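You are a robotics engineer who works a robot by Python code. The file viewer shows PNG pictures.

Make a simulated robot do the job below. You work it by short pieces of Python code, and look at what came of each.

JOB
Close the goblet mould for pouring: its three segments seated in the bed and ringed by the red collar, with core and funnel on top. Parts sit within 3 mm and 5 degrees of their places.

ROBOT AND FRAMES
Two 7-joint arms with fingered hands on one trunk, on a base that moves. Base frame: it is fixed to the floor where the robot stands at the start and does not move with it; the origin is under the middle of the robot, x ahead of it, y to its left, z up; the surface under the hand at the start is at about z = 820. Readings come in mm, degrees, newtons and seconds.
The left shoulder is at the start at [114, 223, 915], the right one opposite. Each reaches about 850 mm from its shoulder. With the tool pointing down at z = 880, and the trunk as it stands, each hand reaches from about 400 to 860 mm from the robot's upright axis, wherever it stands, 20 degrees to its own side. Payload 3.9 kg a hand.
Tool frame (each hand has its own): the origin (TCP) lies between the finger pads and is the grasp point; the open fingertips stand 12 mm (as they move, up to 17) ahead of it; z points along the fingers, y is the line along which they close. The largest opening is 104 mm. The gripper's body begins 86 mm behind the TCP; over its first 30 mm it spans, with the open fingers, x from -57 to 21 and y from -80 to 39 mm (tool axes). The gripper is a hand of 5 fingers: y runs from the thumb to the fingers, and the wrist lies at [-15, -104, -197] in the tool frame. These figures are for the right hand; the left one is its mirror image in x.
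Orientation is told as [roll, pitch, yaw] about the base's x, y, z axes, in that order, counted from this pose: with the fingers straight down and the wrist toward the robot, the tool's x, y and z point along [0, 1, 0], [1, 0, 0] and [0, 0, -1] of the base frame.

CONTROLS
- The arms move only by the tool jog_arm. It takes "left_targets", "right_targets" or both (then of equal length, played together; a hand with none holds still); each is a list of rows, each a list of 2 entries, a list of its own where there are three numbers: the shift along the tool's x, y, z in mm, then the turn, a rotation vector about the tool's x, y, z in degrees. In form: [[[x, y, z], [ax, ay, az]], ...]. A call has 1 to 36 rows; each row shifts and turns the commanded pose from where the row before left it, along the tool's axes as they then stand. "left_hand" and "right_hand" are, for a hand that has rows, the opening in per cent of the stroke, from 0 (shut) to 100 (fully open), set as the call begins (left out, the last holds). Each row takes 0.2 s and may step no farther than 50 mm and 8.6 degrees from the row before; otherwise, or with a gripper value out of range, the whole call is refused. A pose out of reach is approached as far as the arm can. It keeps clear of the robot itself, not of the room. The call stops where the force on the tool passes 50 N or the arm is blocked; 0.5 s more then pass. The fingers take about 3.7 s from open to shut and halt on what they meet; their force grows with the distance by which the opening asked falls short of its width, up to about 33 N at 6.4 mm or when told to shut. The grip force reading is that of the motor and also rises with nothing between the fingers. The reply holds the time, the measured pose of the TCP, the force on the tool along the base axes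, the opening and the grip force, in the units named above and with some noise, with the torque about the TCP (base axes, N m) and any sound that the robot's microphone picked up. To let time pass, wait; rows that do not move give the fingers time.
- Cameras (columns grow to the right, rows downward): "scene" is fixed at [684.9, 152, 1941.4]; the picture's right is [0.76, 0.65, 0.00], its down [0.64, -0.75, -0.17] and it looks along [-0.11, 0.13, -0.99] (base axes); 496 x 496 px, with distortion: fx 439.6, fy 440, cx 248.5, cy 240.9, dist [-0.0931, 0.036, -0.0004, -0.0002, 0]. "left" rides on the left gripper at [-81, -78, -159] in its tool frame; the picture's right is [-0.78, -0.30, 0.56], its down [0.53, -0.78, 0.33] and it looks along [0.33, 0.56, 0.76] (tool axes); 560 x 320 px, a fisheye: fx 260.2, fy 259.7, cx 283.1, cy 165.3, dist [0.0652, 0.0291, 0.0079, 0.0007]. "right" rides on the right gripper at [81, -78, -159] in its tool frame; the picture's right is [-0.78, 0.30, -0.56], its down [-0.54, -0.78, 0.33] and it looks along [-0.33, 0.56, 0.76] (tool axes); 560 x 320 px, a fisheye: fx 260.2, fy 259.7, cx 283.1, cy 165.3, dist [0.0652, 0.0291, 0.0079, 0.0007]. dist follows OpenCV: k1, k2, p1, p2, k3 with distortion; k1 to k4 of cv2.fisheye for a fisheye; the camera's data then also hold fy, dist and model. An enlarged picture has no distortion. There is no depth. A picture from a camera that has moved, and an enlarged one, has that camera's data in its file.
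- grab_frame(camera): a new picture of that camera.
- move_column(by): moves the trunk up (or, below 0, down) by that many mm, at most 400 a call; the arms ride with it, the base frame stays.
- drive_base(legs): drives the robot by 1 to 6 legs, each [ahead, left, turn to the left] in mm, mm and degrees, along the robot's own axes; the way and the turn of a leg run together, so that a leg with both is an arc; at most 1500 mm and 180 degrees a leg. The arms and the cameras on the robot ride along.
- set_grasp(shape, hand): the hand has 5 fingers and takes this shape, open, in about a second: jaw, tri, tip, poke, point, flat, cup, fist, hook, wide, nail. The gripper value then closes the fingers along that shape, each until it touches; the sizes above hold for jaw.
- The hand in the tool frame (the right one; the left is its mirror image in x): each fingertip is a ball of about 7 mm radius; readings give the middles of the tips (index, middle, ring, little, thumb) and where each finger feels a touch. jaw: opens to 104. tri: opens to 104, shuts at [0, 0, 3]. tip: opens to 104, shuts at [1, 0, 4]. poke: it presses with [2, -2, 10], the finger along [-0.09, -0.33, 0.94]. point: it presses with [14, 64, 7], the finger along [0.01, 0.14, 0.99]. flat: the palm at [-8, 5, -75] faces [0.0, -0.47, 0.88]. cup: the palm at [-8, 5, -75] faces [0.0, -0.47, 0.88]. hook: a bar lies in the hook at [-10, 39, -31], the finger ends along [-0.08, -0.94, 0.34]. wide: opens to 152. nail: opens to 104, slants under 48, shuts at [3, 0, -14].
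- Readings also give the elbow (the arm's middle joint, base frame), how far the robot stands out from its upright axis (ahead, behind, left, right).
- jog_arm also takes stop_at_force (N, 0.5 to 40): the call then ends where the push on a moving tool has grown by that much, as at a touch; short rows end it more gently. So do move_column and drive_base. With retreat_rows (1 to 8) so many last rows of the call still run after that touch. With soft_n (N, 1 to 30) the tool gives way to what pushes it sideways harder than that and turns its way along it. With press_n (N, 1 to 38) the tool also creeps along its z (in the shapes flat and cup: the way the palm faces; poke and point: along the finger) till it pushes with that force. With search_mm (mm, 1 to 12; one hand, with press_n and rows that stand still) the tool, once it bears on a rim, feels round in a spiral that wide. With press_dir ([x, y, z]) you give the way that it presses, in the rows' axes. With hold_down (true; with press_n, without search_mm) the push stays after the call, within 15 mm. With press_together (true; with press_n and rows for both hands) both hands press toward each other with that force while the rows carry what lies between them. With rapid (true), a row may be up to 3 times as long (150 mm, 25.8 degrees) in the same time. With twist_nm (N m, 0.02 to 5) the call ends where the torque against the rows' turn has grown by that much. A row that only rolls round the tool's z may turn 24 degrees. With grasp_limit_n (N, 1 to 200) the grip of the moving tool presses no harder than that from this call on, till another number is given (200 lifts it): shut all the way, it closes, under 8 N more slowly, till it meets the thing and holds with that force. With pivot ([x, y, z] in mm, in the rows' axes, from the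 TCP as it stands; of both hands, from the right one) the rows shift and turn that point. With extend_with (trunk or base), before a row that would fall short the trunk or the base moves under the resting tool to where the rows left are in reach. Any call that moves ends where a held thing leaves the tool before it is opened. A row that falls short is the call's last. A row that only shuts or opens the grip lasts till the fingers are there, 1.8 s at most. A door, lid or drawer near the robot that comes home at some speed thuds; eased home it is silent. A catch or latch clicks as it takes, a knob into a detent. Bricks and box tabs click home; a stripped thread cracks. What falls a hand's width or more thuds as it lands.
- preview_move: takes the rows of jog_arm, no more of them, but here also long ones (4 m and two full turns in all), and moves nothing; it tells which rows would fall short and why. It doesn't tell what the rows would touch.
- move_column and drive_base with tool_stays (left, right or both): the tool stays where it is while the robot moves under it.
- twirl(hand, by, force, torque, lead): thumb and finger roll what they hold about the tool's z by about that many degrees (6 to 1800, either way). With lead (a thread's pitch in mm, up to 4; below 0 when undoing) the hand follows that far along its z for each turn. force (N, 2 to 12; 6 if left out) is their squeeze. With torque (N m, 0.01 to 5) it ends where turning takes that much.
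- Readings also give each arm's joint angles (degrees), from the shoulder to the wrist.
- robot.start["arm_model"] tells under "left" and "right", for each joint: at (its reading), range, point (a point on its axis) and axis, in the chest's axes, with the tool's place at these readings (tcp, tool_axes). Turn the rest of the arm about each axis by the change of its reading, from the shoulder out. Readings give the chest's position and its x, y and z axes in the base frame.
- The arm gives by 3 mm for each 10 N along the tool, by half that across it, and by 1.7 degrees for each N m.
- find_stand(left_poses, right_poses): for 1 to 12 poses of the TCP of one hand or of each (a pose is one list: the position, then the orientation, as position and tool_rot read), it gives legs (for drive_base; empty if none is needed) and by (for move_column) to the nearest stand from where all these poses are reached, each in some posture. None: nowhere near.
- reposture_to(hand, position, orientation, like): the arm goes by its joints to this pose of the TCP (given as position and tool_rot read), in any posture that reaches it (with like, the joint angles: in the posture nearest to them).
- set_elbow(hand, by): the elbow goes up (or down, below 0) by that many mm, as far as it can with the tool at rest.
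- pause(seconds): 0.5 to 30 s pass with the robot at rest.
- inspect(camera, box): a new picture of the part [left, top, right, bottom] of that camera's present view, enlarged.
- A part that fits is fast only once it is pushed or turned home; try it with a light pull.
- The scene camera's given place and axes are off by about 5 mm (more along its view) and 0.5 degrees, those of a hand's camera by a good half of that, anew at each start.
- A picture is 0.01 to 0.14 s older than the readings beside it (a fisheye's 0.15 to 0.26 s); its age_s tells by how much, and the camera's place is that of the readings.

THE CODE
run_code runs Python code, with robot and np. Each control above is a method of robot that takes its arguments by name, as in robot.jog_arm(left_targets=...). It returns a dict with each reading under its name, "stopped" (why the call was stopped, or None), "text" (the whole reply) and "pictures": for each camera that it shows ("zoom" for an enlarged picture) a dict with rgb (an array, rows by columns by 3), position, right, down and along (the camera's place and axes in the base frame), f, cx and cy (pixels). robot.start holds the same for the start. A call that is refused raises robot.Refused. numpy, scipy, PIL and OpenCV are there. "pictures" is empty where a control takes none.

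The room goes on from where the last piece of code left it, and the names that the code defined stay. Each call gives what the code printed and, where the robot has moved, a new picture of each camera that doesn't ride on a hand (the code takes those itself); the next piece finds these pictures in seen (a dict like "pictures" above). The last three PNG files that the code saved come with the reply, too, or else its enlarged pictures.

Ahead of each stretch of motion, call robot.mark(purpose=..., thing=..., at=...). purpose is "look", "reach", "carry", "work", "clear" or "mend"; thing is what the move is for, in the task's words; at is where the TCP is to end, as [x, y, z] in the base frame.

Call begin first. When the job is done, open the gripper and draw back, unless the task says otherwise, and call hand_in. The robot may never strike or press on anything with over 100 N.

Request:
begin()

```text
The code runs in /workdir/runs/start0.
clock: 0.0
left_position: [384.7, 470.2, 1126.9]
left_tool_rot: [-0.1, 0.1, -0.1]
left_ft_force: [-0.8, -0.9, 0.1]
left_wrist_torque: [-0.01, -0.02, 0.03]
left_grip_width: 103.4
left_grasp_force: 0.1
left_shape: jaw
left_fingertips: [[-6.5, 58.2, 3.4], [10.7, 59.3, 4.9], [28.6, 60.6, -0.7], [42.9, 57.3, -18.6], [0.3, -58.8, 2.6]]
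left_joint angles: [37.0, 121.9, 31.2, 78.6, 118.1, -100.8, 5.9]
left_elbow: [81.5, 495.6, 1094.6]
right_position: [434.7, 37.0, 1126.9]
right_tool_rot: [0.0, 0.1, 0.0]
right_ft_force: [-0.5, 0.1, -0.1]
right_wrist_torque: [0.02, 0.01, 0.01]
right_grip_width: 103.8
right_grasp_force: 0.0
right_shape: jaw
right_fingertips: [[6.1, 58.8, 3.5], [-11.2, 59.0, 4.2], [-28.0, 58.9, -0.4], [-43.5, 56.7, -19.2], [0.1, -59.6, 1.4]]
right_joint angles: [159.1, 5.5, -67.3, 75.6, -85.1, 115.2, -106.7]
right_elbow: [329.8, -237.7, 1161.2]
trunk travel left (down, up): [-64.0, 327.0]
robot x, y, heading: [3.8, 2.4, -0.0]
stands out: [511.0, 455.0, 570.0, 307.0]
chest position: [78.5, 2.4, 928.6]
chest axes: [[0.9292, -0.0008, -0.3696], [0.0, 1.0, -0.0021], [0.3696, 0.002, 0.9292]]
at 0 s; pictures: scene
```

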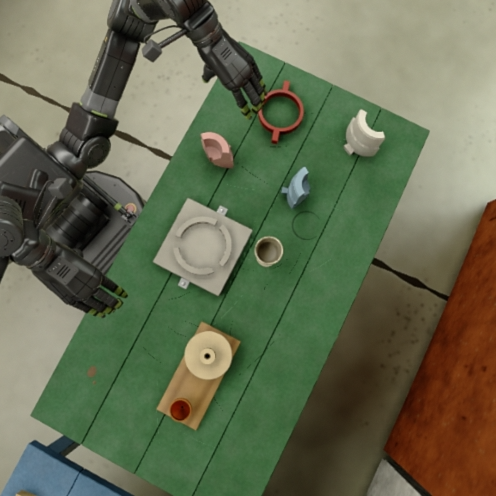

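```python
import numpy as np, cv2
from PIL import Image
print(robot.start.keys())
for k,v in robot.start['pictures'].items():
    print(k,{a:b for a,b in v.items() if a!='rgb'})
print(robot.start['arm_model'])
Z={}
def insp(name,cam,box):
    r=robot.inspect(camera=cam,box=box)
    p=r['pictures']['zoom']
    Z[name]=p
    Image.fromarray(p['rgb']).save(name+'.png')
    print(name,p['rgb'].shape,{a:b for a,b in p.items() if a!='rgb'})
    return p
insp('a1','scene',[140,180,300,340])
insp('a2','scene',[185,70,345,230])
insp('a3','scene',[135,305,265,435])
```

```text
dict_keys(['stopped', 'text', 'clock', 'left_position', 'left_tool_rot', 'left_ft_force', 'left_wrist_torque', 'left_grip_width', 'left_grasp_force', 'left_shape', 'left_fingertips', 'left_joint angles', 'left_elbow', 'right_position', 'right_tool_rot', 'right_ft_force', 'right_wrist_torque', 'right_grip_width', 'right_grasp_force', 'right_shape', 'right_fingertips', 'right_joint angles', 'right_elbow', 'trunk travel left (down, up)', 'robot x, y, heading', 'stands out', 'chest position', 'chest axes', 'pictures', 'arm_model'])
scene {'position': array([ 684.9,  152. , 1941.4]), 'right': array([0.7641, 0.6451, 0.    ]), 'down': array([ 0.6361, -0.7535, -0.1659]), 'along': array([-0.107 ,  0.1268, -0.9861]), 'f': 439.6, 'cx': 248.5, 'cy': 240.9, 'fy': 440.0, 'dist': array([-0.0931,  0.036 , -0.0004, -0.0002,  0.    ]), 'model': 'radial', 'age_s': 0.061}
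right {'position': array([ 358. ,  118.3, 1286.5]), 'right': array([ 0.2967, -0.7748,  0.5582]), 'down': array([-0.7774, -0.5354, -0.3299]), 'along': array([ 0.5545, -0.3361, -0.7613]), 'f': 260.2, 'cx': 283.1, 'cy': 165.3, 'fy': 259.7, 'dist': array([0.0652, 0.0291, 0.0079, 0.0007]), 'model': 'fisheye', 'age_s': 0.17}
left {'position': array([ 307.7,  390.7, 1285.4]), 'right': array([-0.2961, -0.7764, -0.5564]), 'down': array([-0.7766,  0.5347, -0.3331]), 'along': array([ 0.5561,  0.3334, -0.7612]), 'f': 260.2, 'cx': 283.1, 'cy': 165.3, 'fy': 259.7, 'dist': array([0.0652, 0.0291, 0.0079, 0.0007]), 'model': 'fisheye', 'age_s': 0.209}
{'left': {'at': [36.96, 121.9, 31.16, 78.63, 118.1, -100.8, 5.85], 'range': [[-66.0, 170.0], [-23.0, 147.0], [-147.0, 147.0], [2.0, 144.0], [-164.0, 164.0], [-115.0, 115.0], [-172.0, 172.0]], 'point': [[38.0, 151.6, 0.4], [37.9, 221.1, 0.6], [6.6, 304.4, 42.2], [-58.3, 493.3, 156.6], [-32.6, 501.1, 251.7], [38.8, 480.1, 443.4], [85.8, 480.2, 414.8]], 'axis': [[0.0008, -1.0, -0.002], [0.798, -0.0006, 0.6027], [0.3192, -0.8478, -0.4234], [0.8504, 0.4535, -0.2669], [-0.3472, 0.1024, -0.9322], [-0.0517, -0.9946, -0.09], [-0.8547, -0.0025, 0.5191]], 'slides': [False, False, False, False, False, False, False], 'tcp': [208.9, 465.7, 298.8], 'tool_axes': [[-0.0012, 1.0, 0.0028], [0.9289, 0.0001, 0.3702], [0.3702, 0.0031, -0.9289]]}, 'right': {'at': [159.08, 5.5, -67.35, 75.6, -85.07, 115.24, -106.67], 'range': [[-66.0, 170.0], [-23.0, 147.0], [-147.0, 147.0], [2.0, 144.0], [-164.0, 164.0], [-115.0, 115.0], [-172.0, 172.0]], 'point': [[38.2, -155.5, -0.2], [38.3, -225.0, -0.3], [73.0, -234.6, 91.1], [147.6, -238.6, 308.9], [133.7, -161.3, 368.9], [86.2, 16.5, 460.6], [133.2, 16.7, 432.0]], 'axis': [[0.0008, -1.0, -0.002], [0.9347, 0.0015, -0.3553], [0.3538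, -0.0974, 0.9302], [-0.8754, -0.3847, 0.2926], [-0.231, 0.8648, 0.4458], [-0.4982, 0.2884, -0.8177], [0.8544, 0.003, -0.5195]], 'slides': [False, False, False, False, False, False, False], 'tcp': [256.2, 32.2, 316.0], 'tool_axes': [[-0.0017, 1.0, 0.003], [0.9291, 0.0005, 0.3697], [0.3697, 0.0034, -0.9291]]}}
a1 (496, 496, 3) {'position': array([ 684.9,  152. , 1941.4]), 'right': array([0.7641, 0.6451, 0.    ]), 'down': array([ 0.6361, -0.7535, -0.1659]), 'along': array([-0.107 ,  0.1268, -0.9861]), 'f': 1350.6, 'cx': 336.8, 'cy': 188.3, 'age_s': 0.061}
a2 (496, 496, 3) {'position': array([ 684.9,  152. , 1941.4]), 'right': array([0.7641, 0.6451, 0.    ]), 'down': array([ 0.6361, -0.7535, -0.1659]), 'along': array([-0.107 ,  0.1268, -0.9861]), 'f': 1338.4, 'cx': 196.5, 'cy': 529.0, 'age_s': 0.061}
a3 (496, 496, 3) {'position': array([ 684.9,  152. , 1941.4]), 'right': array([0.7641, 0.6451, 0.    ]), 'down': array([ 0.6361, -0.7535, -0.1659]), 'along': array([-0.107 ,  0.1268, -0.9861]), 'f': 1623.7, 'cx': 431.4, 'cy': -237.3, 'age_s': 0.061}
at 0 s; pictures: a1.png, a2.png, a3.png
```

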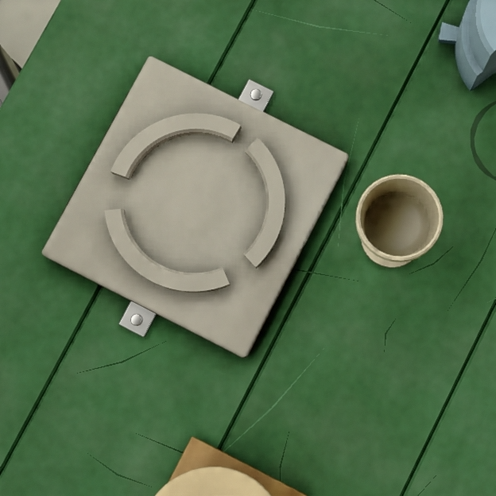

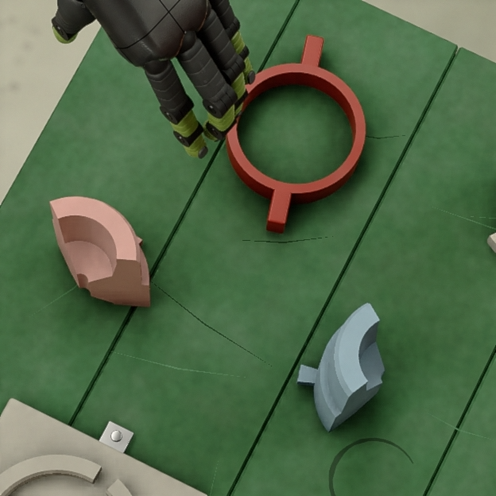

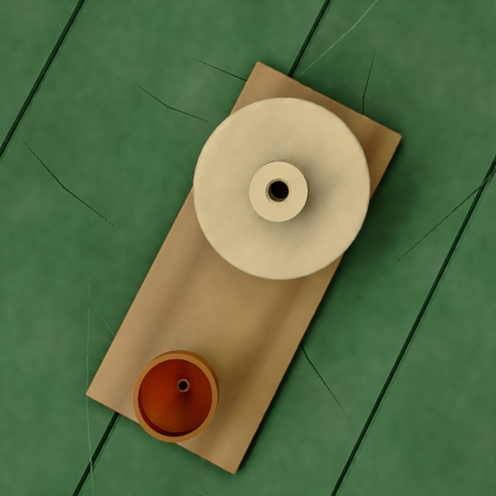

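```python
def insp(name,cam,box,scale=2):
    r=robot.inspect(camera=cam,box=box)
    p=r['pictures']['zoom']
    Z[name]=p
    im=Image.fromarray(p['rgb'])
    im=im.resize((im.width*scale,im.height*scale),Image.BICUBIC)
    im.save(name+'.png')
    print(name,p['rgb'].shape,{a:b for a,b in p.items() if a in('f','cx','cy')})
    return p
insp('pink','scene',[183,115,253,185])
insp('blue','scene',[262,153,332,223])
insp('white','scene',[329,98,399,168])
```

```text
pink (496, 496, 3) {'f': 3070.0, 'cx': 462.8, 'cy': 886.6}
blue (496, 496, 3) {'f': 3088.7, 'cx': -95.2, 'cy': 621.6}
white (496, 496, 3) {'f': 3004.3, 'cx': -553.3, 'cy': 995.7}
at 0 s; pictures: pink.png, blue.png, white.png
```

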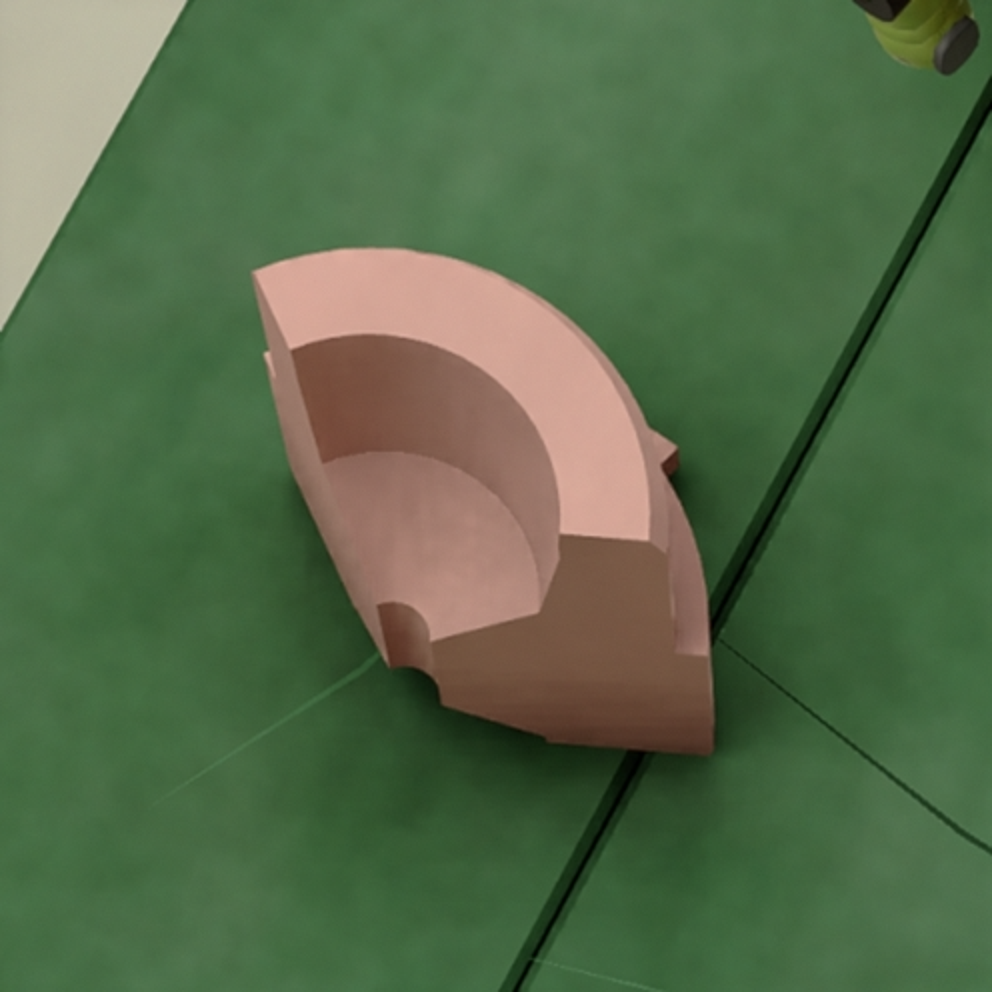

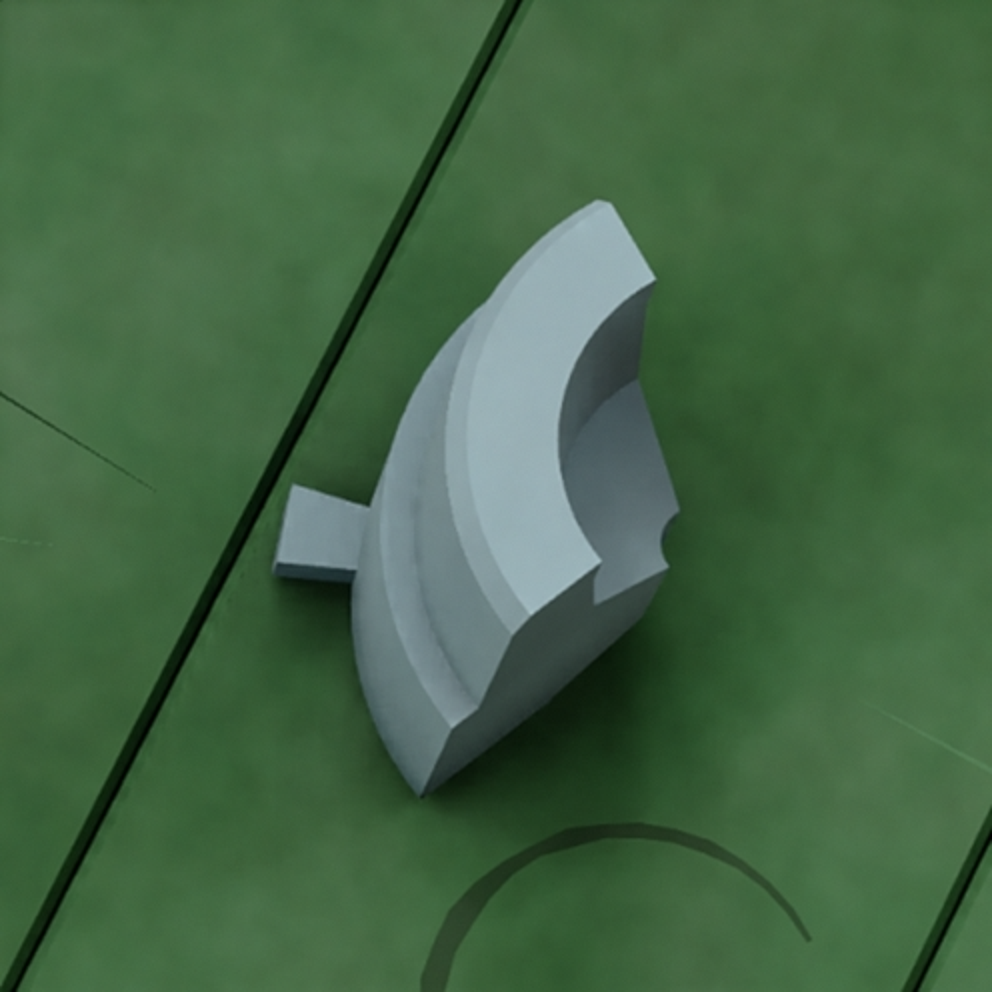

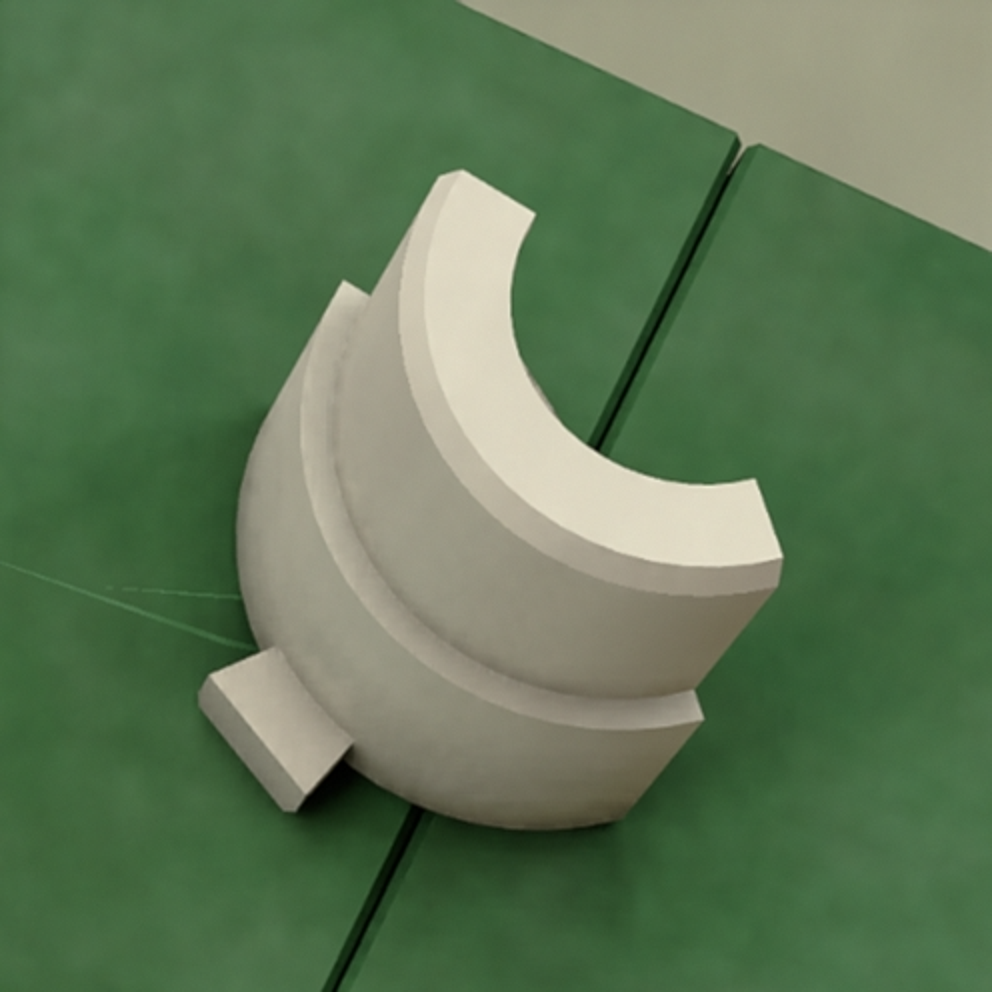

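```python
def grab(name,cam,scale=2):
    r=robot.grab_frame(camera=cam)
    p=r['pictures'][cam]
    Z[name]=p
    im=Image.fromarray(p['rgb'])
    im=im.resize((im.width*scale,im.height*scale),Image.BICUBIC)
    im.save(name+'.png')
    return p
grab('L0','left');grab('R0','right');grab('S0','scene')
```

```text
at 0 s; pictures: L0.png, R0.png, S0.png
```

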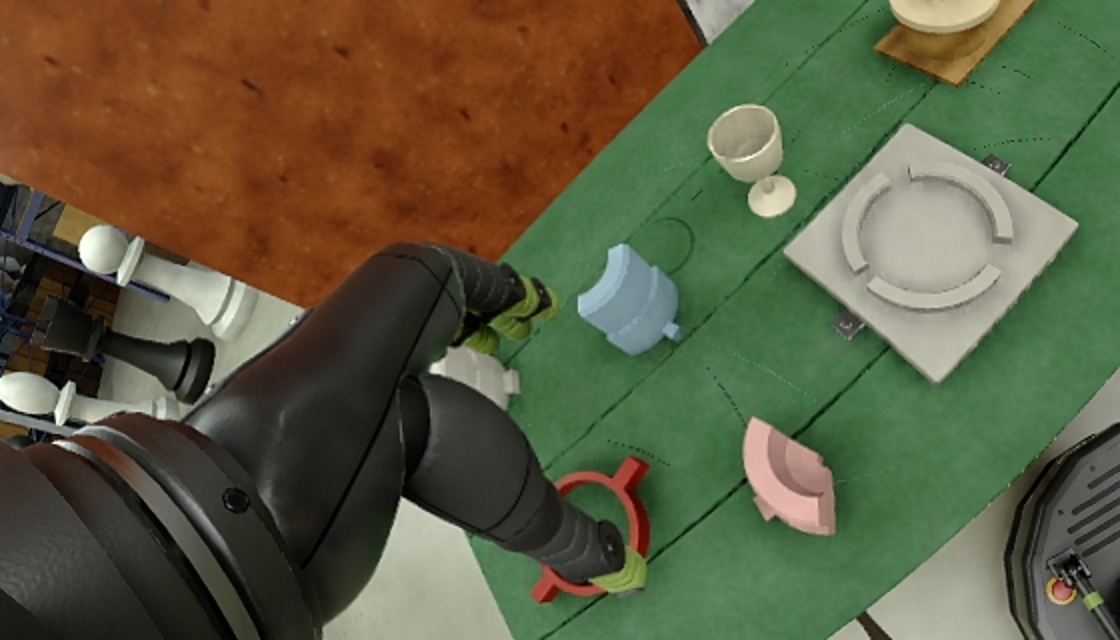

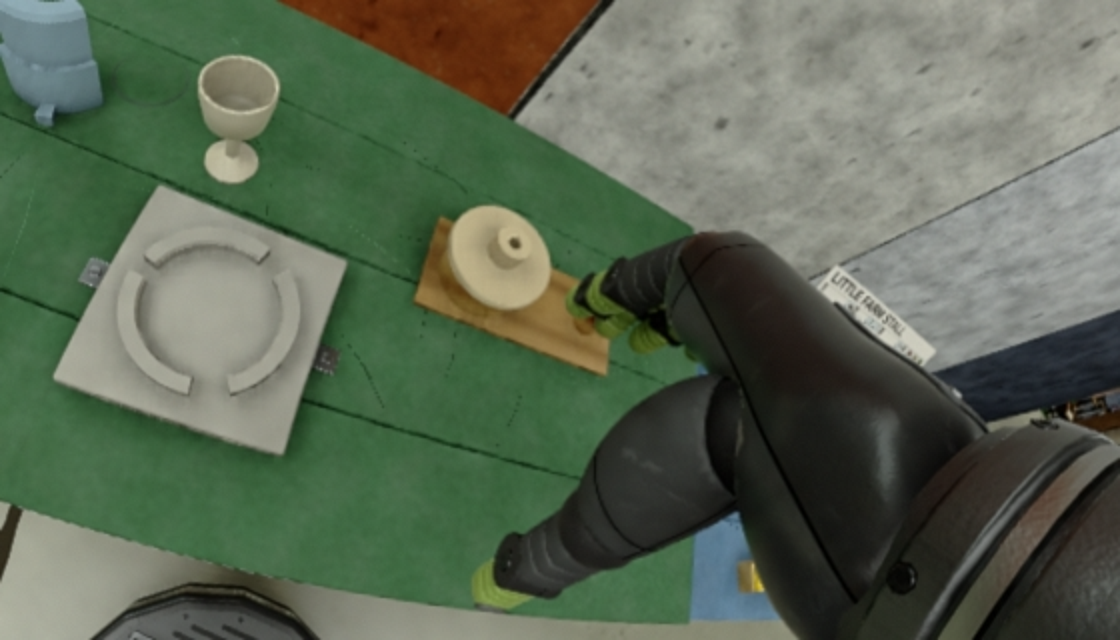

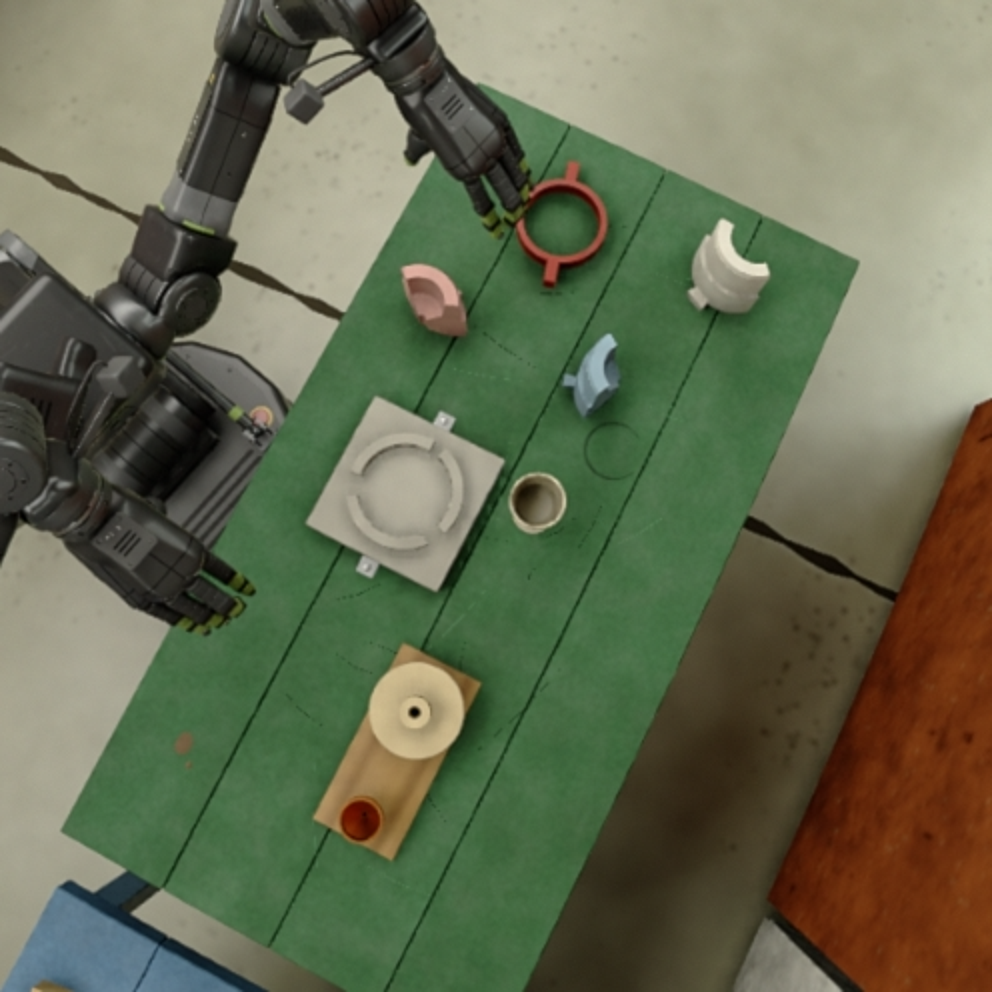

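```python
insp('bedS','scene',[146,190,258,302])
insp('bedL','left',[385,55,545,195])
insp('bedR','right',[20,85,180,235])
```

```text
bedS (496, 496, 3) {'f': 1935.4, 'cx': 454.2, 'cy': 225.2}
bedL (560, 560, 3) {'f': 559.0, 'cx': -229.3, 'cy': 403.6}
bedR (560, 560, 3) {'f': 575.4, 'cx': 797.7, 'cy': 296.6}
at 0 s; pictures: bedS.png, bedL.png, bedR.png
```

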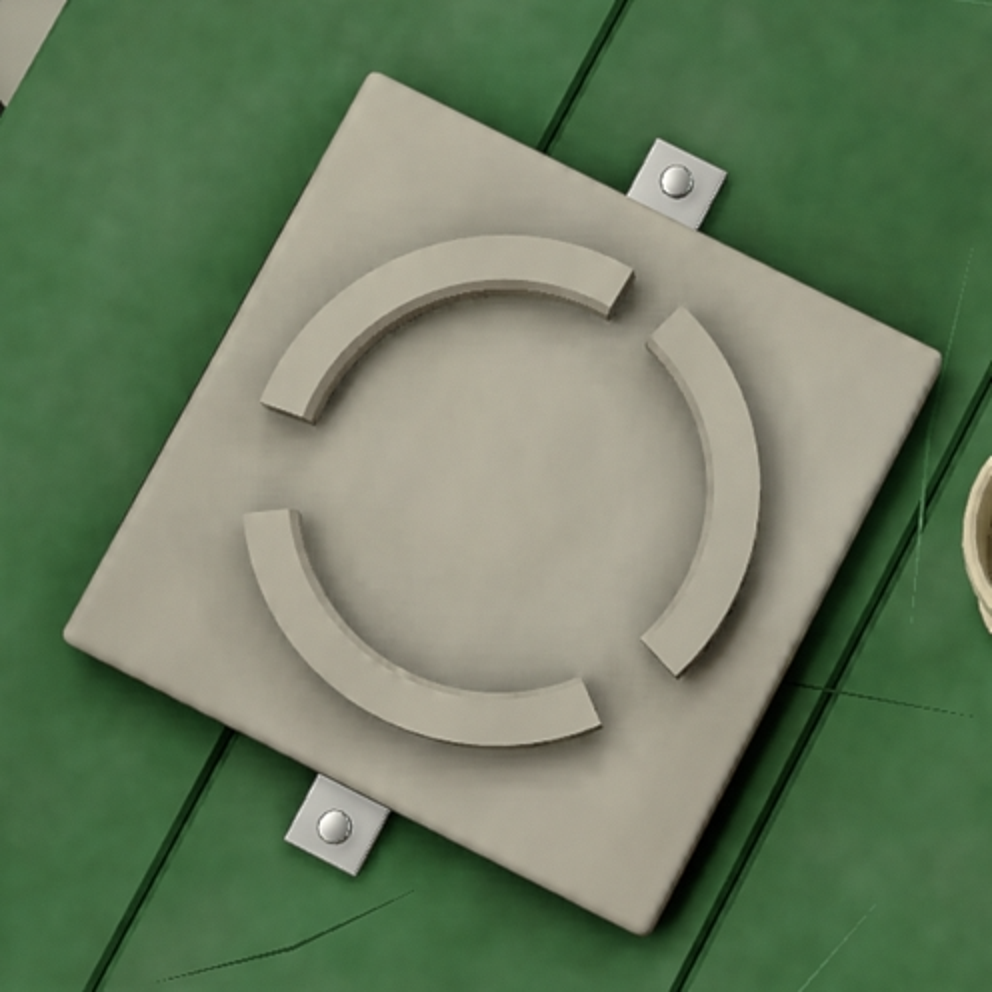

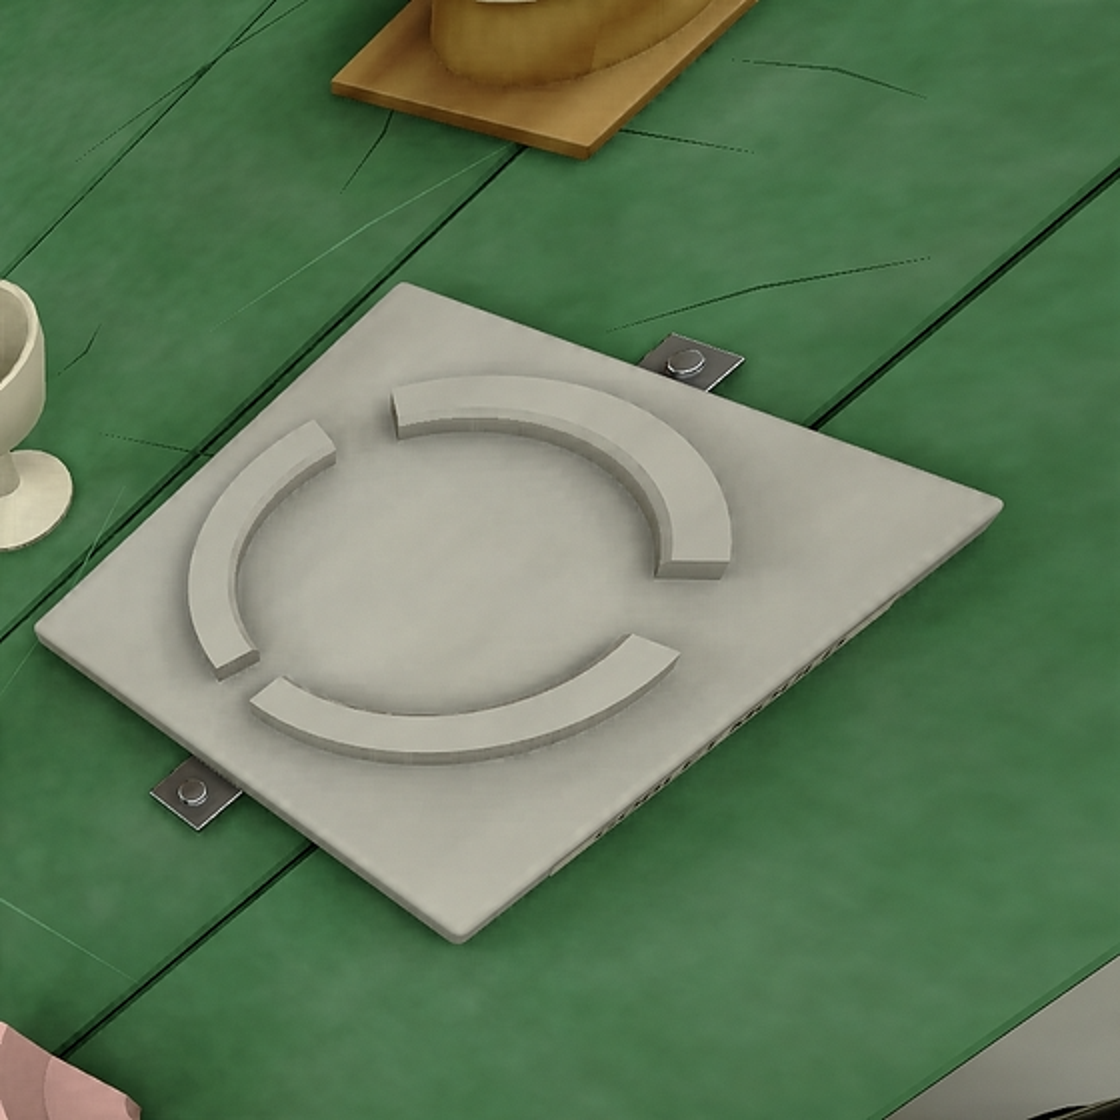

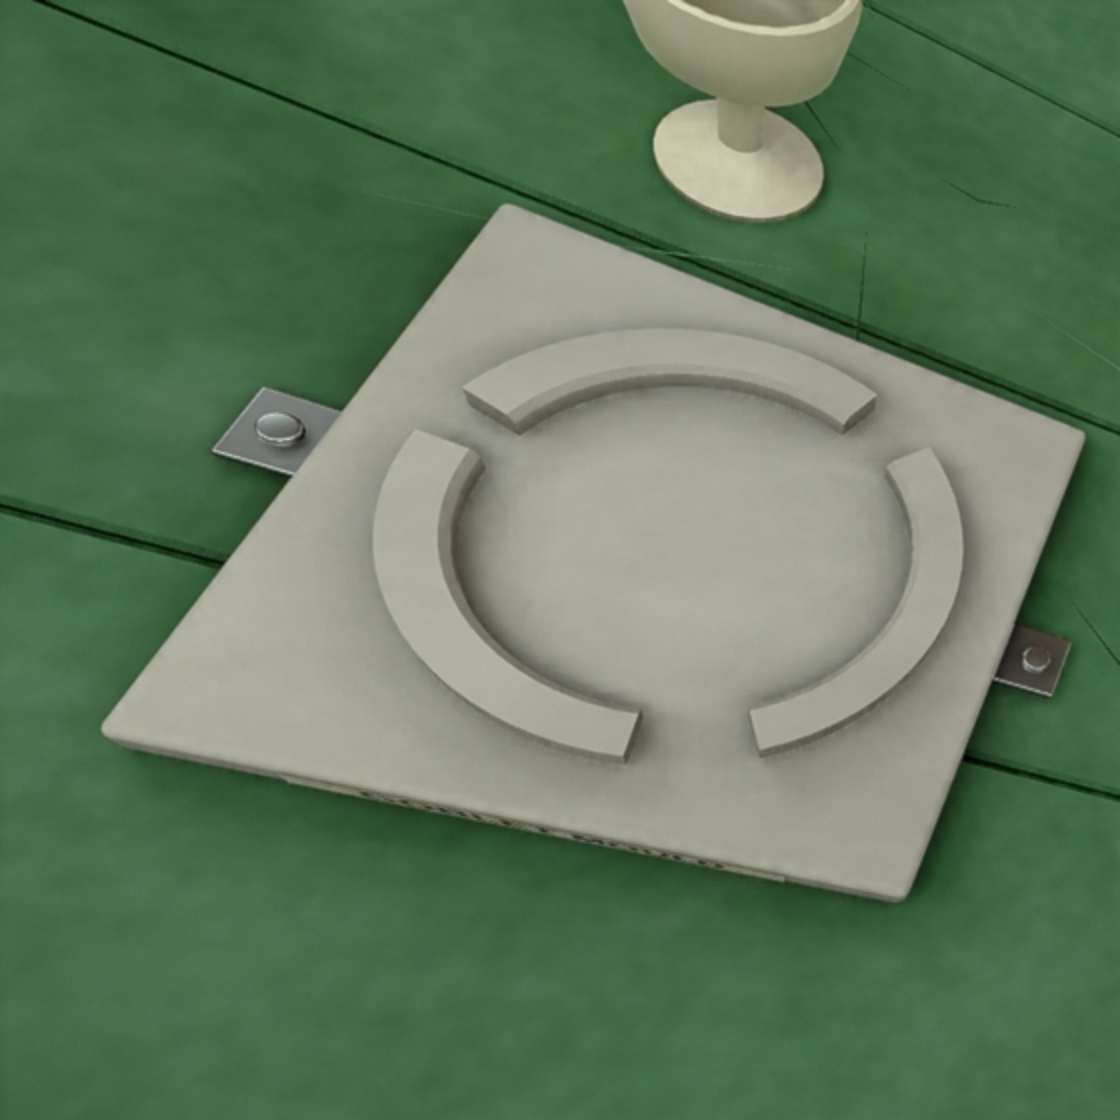

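```python
insp('pinkL','left',[355,198,435,278])
insp('blueL','left',[275,110,355,190])
insp('collarL','left',[255,220,345,310])
```

```text
pinkL (560, 560, 3) {'f': 1428.2, 'cx': -404.5, 'cy': -170.9}
blueL (560, 560, 3) {'f': 1765.8, 'cx': 55.1, 'cy': 388.1}
collarL (560, 560, 3) {'f': 1391.2, 'cx': 179.0, 'cy': -297.3}
at 0 s; pictures: pinkL.png, blueL.png, collarL.png
```

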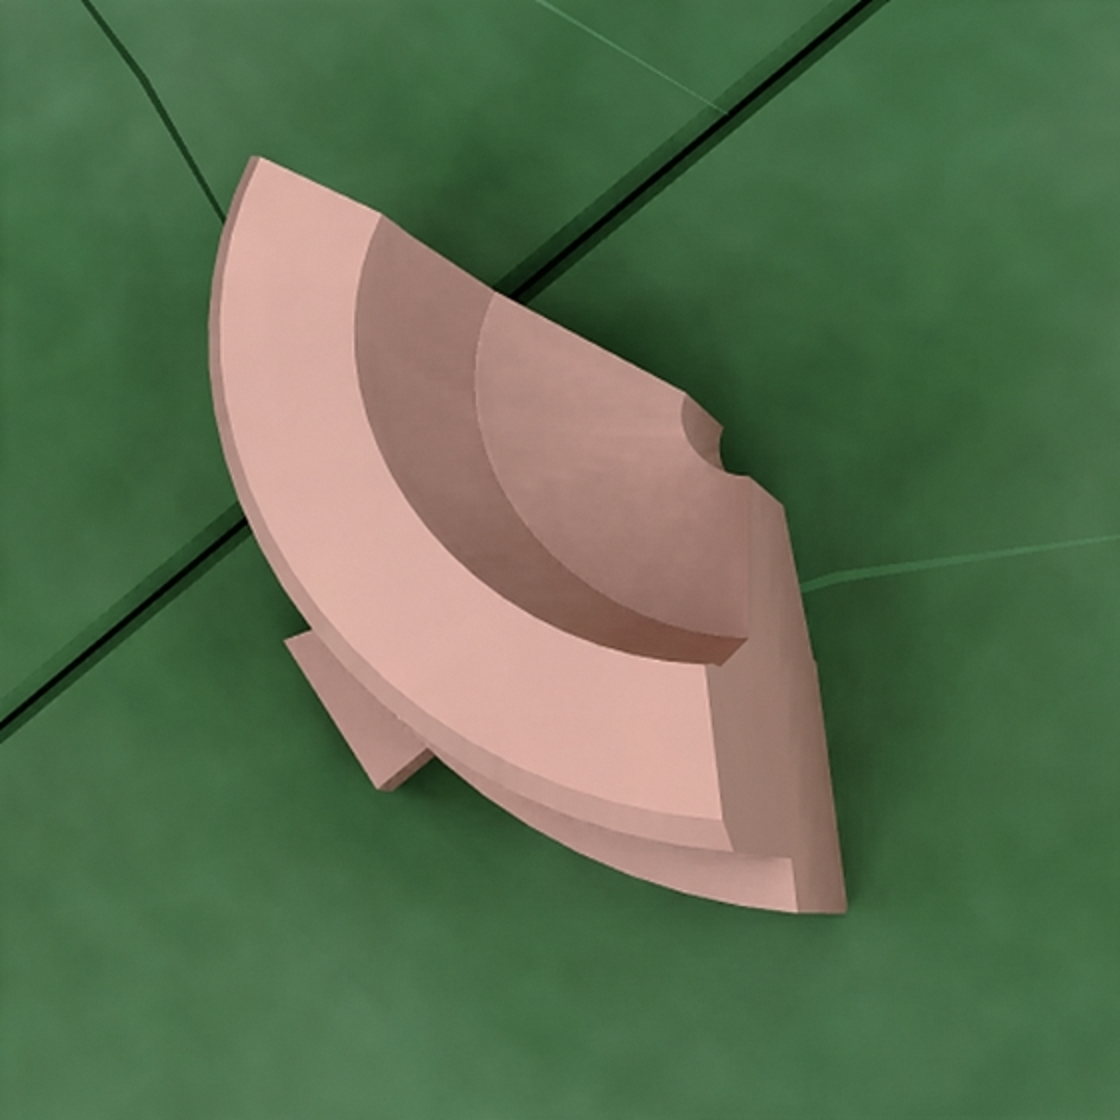

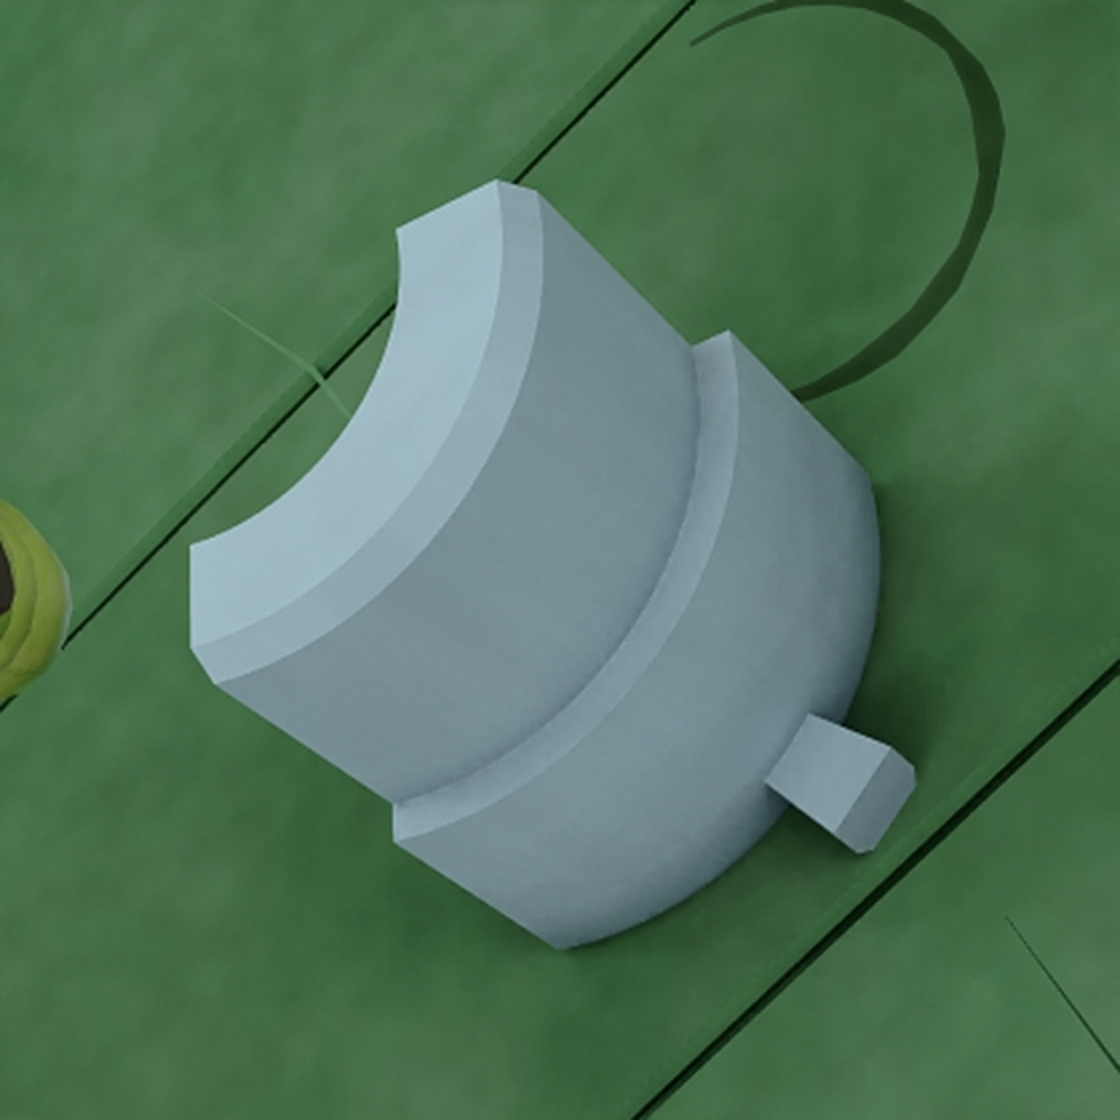

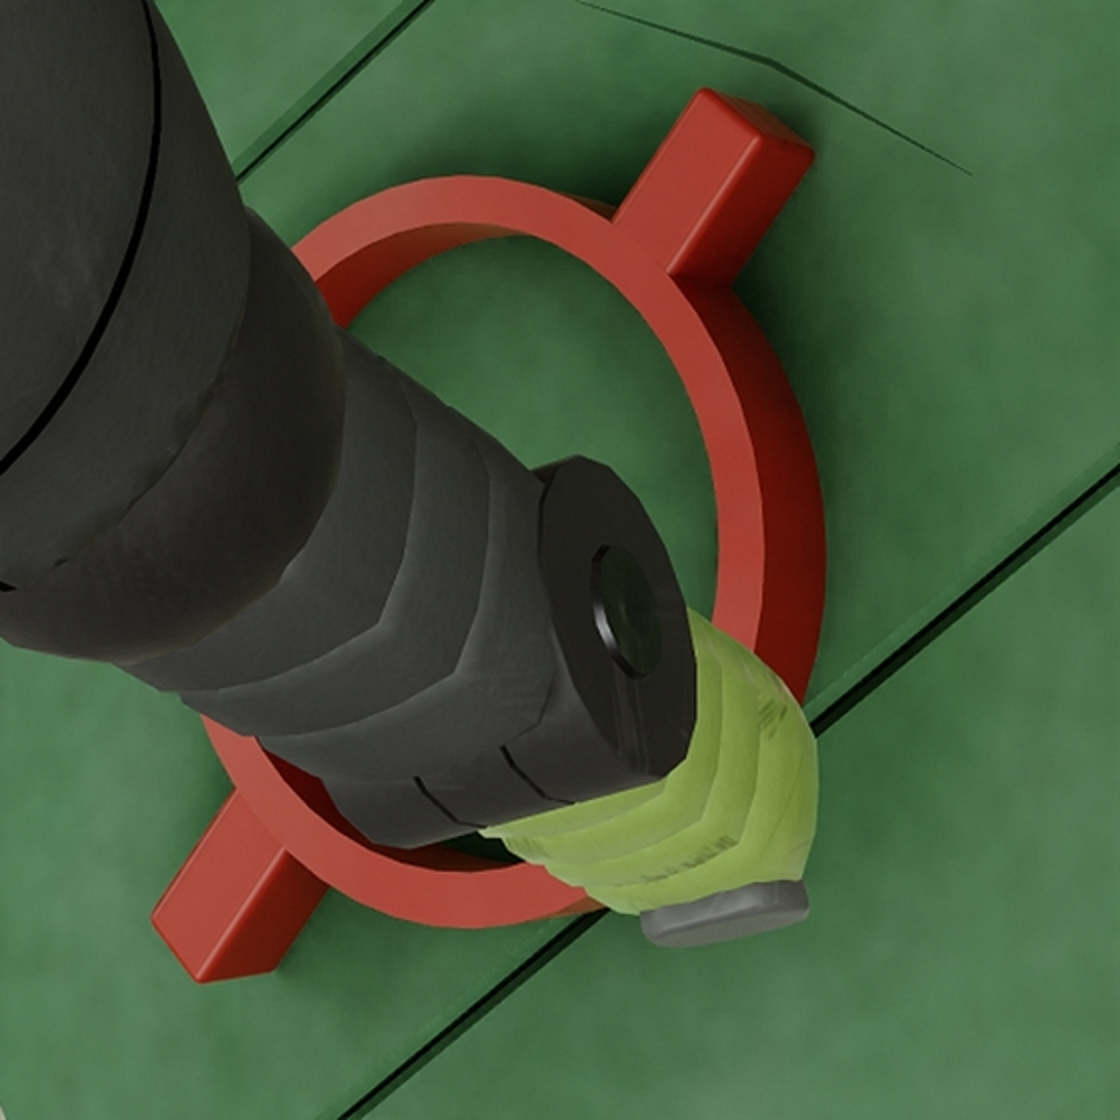

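```python
insp('coreR','right',[200,90,315,200])
insp('coreL','left',[425,0,525,60])
insp('blueR','right',[0,0,80,80])
```

```text
coreR (560, 560, 3) {'f': 1213.1, 'cx': 407.1, 'cy': 380.9}
coreL (560, 560, 3) {'f': 783.6, 'cx': -485.5, 'cy': 817.9}
blueR (560, 560, 3) {'f': 727.2, 'cx': 1252.3, 'cy': 791.9}
at 0 s; pictures: coreR.png, coreL.png, blueR.png
```

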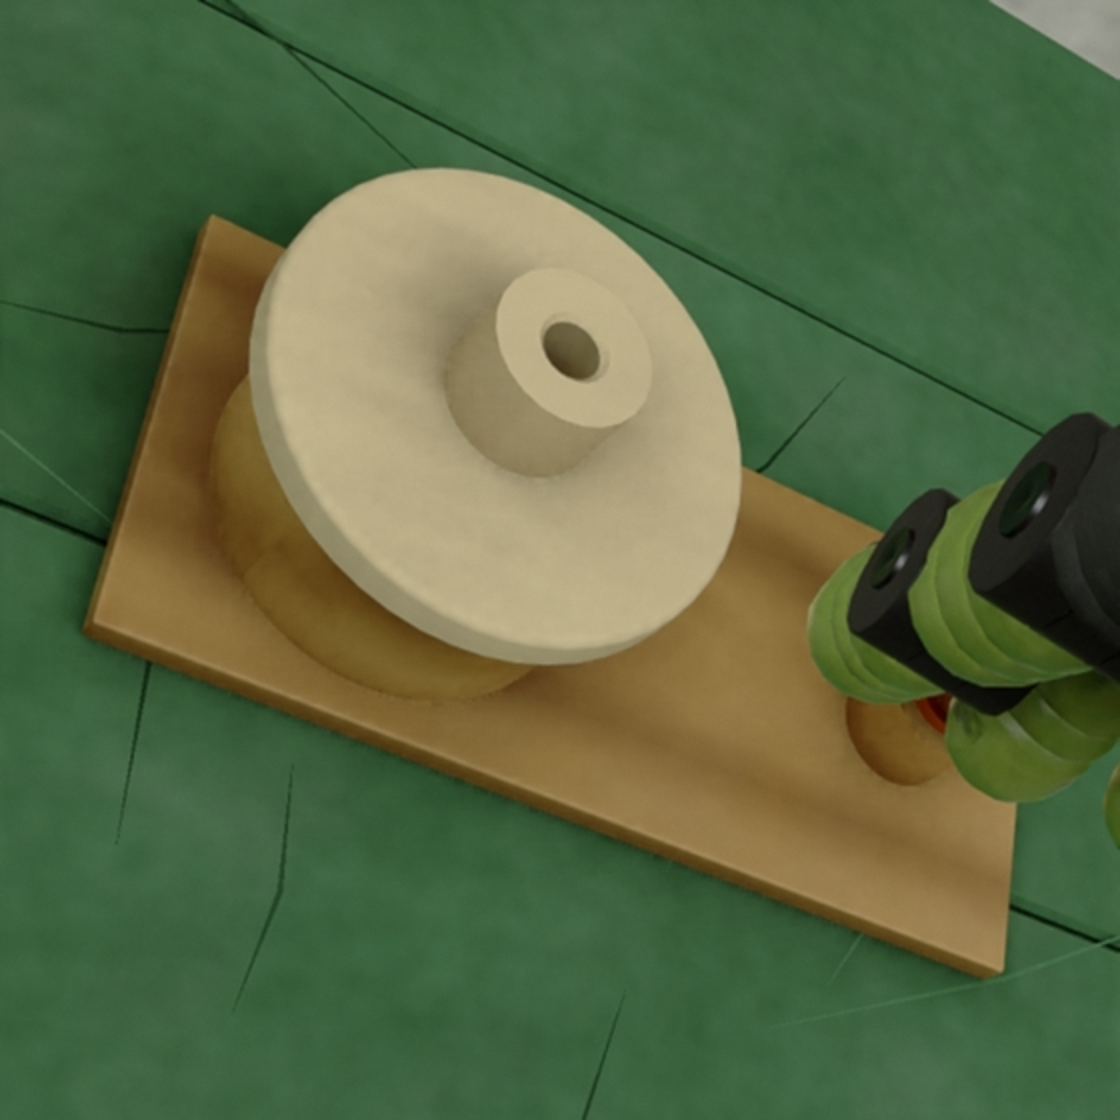

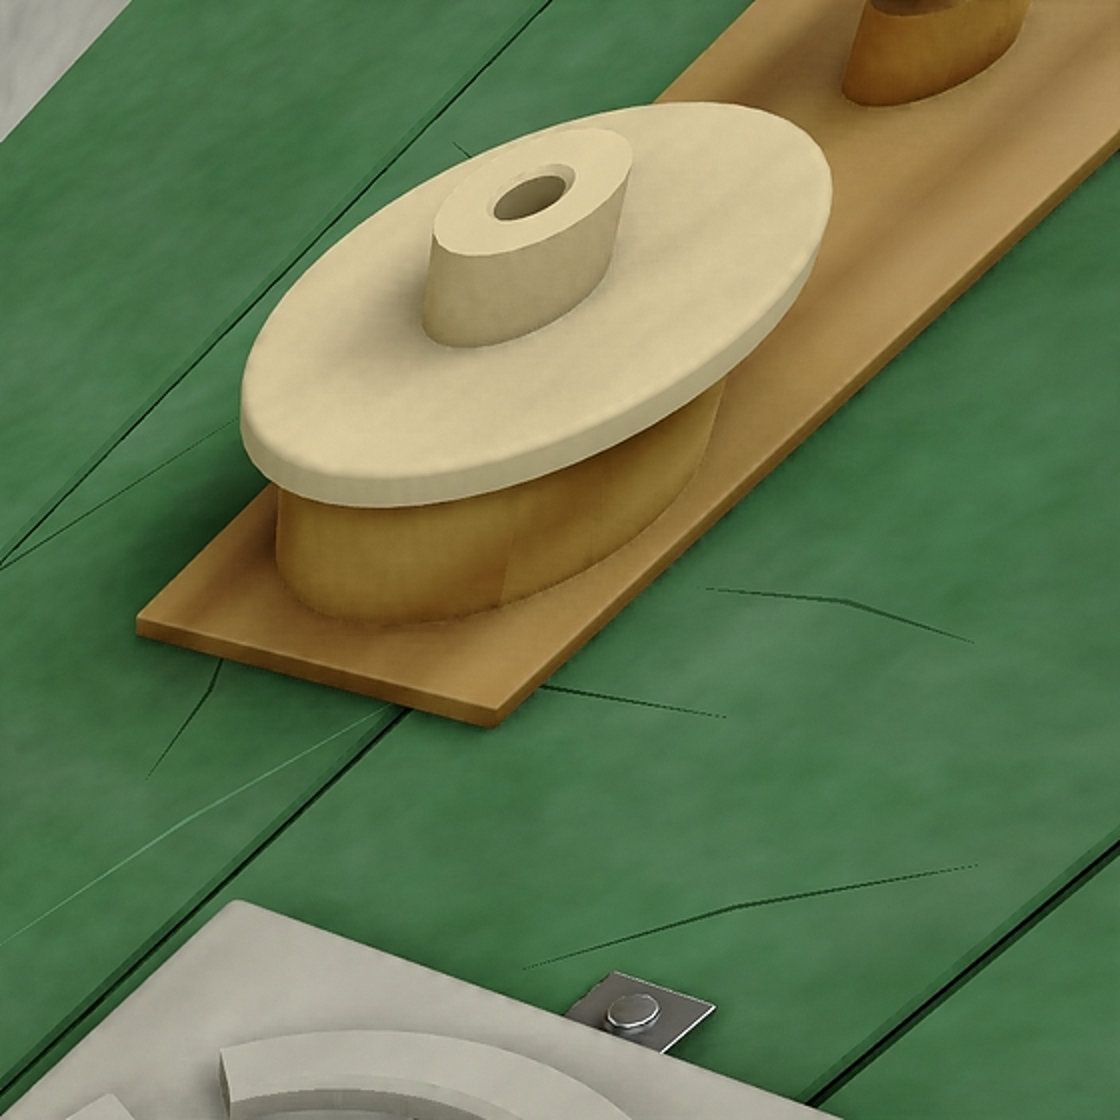

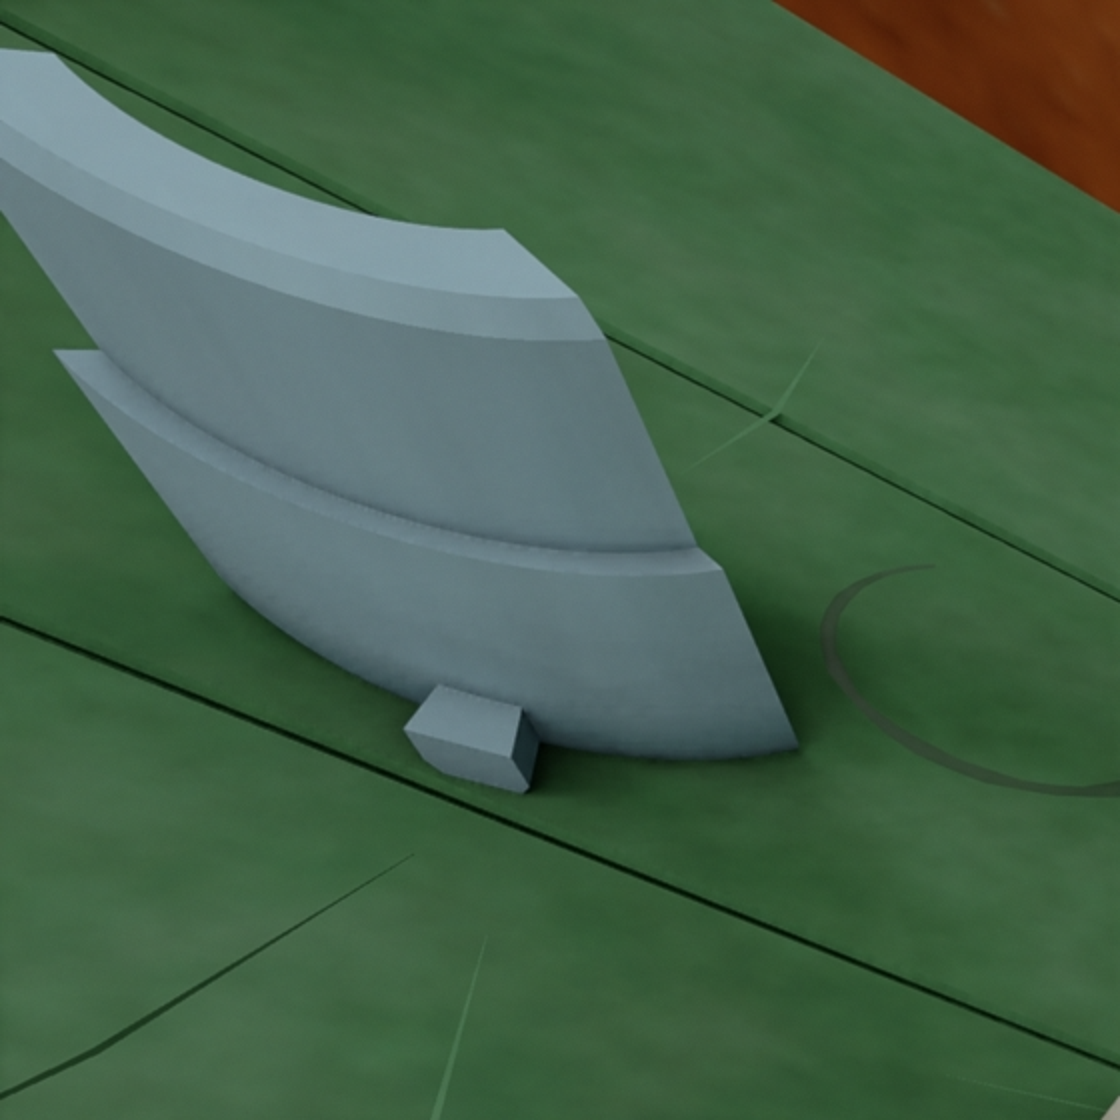

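```python
insp('coreS','scene',[172,316,248,392])
insp('funS','scene',[145,372,217,444])
insp('collarS','scene',[244,75,318,149])
```

```text
coreS (496, 496, 3) {'f': 2801.4, 'cx': 496.7, 'cy': -479.6}
funS (496, 496, 3) {'f': 2877.8, 'cx': 699.1, 'cy': -865.2}
collarS (496, 496, 3) {'f': 2868.1, 'cx': 32.5, 'cy': 1097.1}
at 0 s; pictures: coreS.png, funS.png, collarS.png
```

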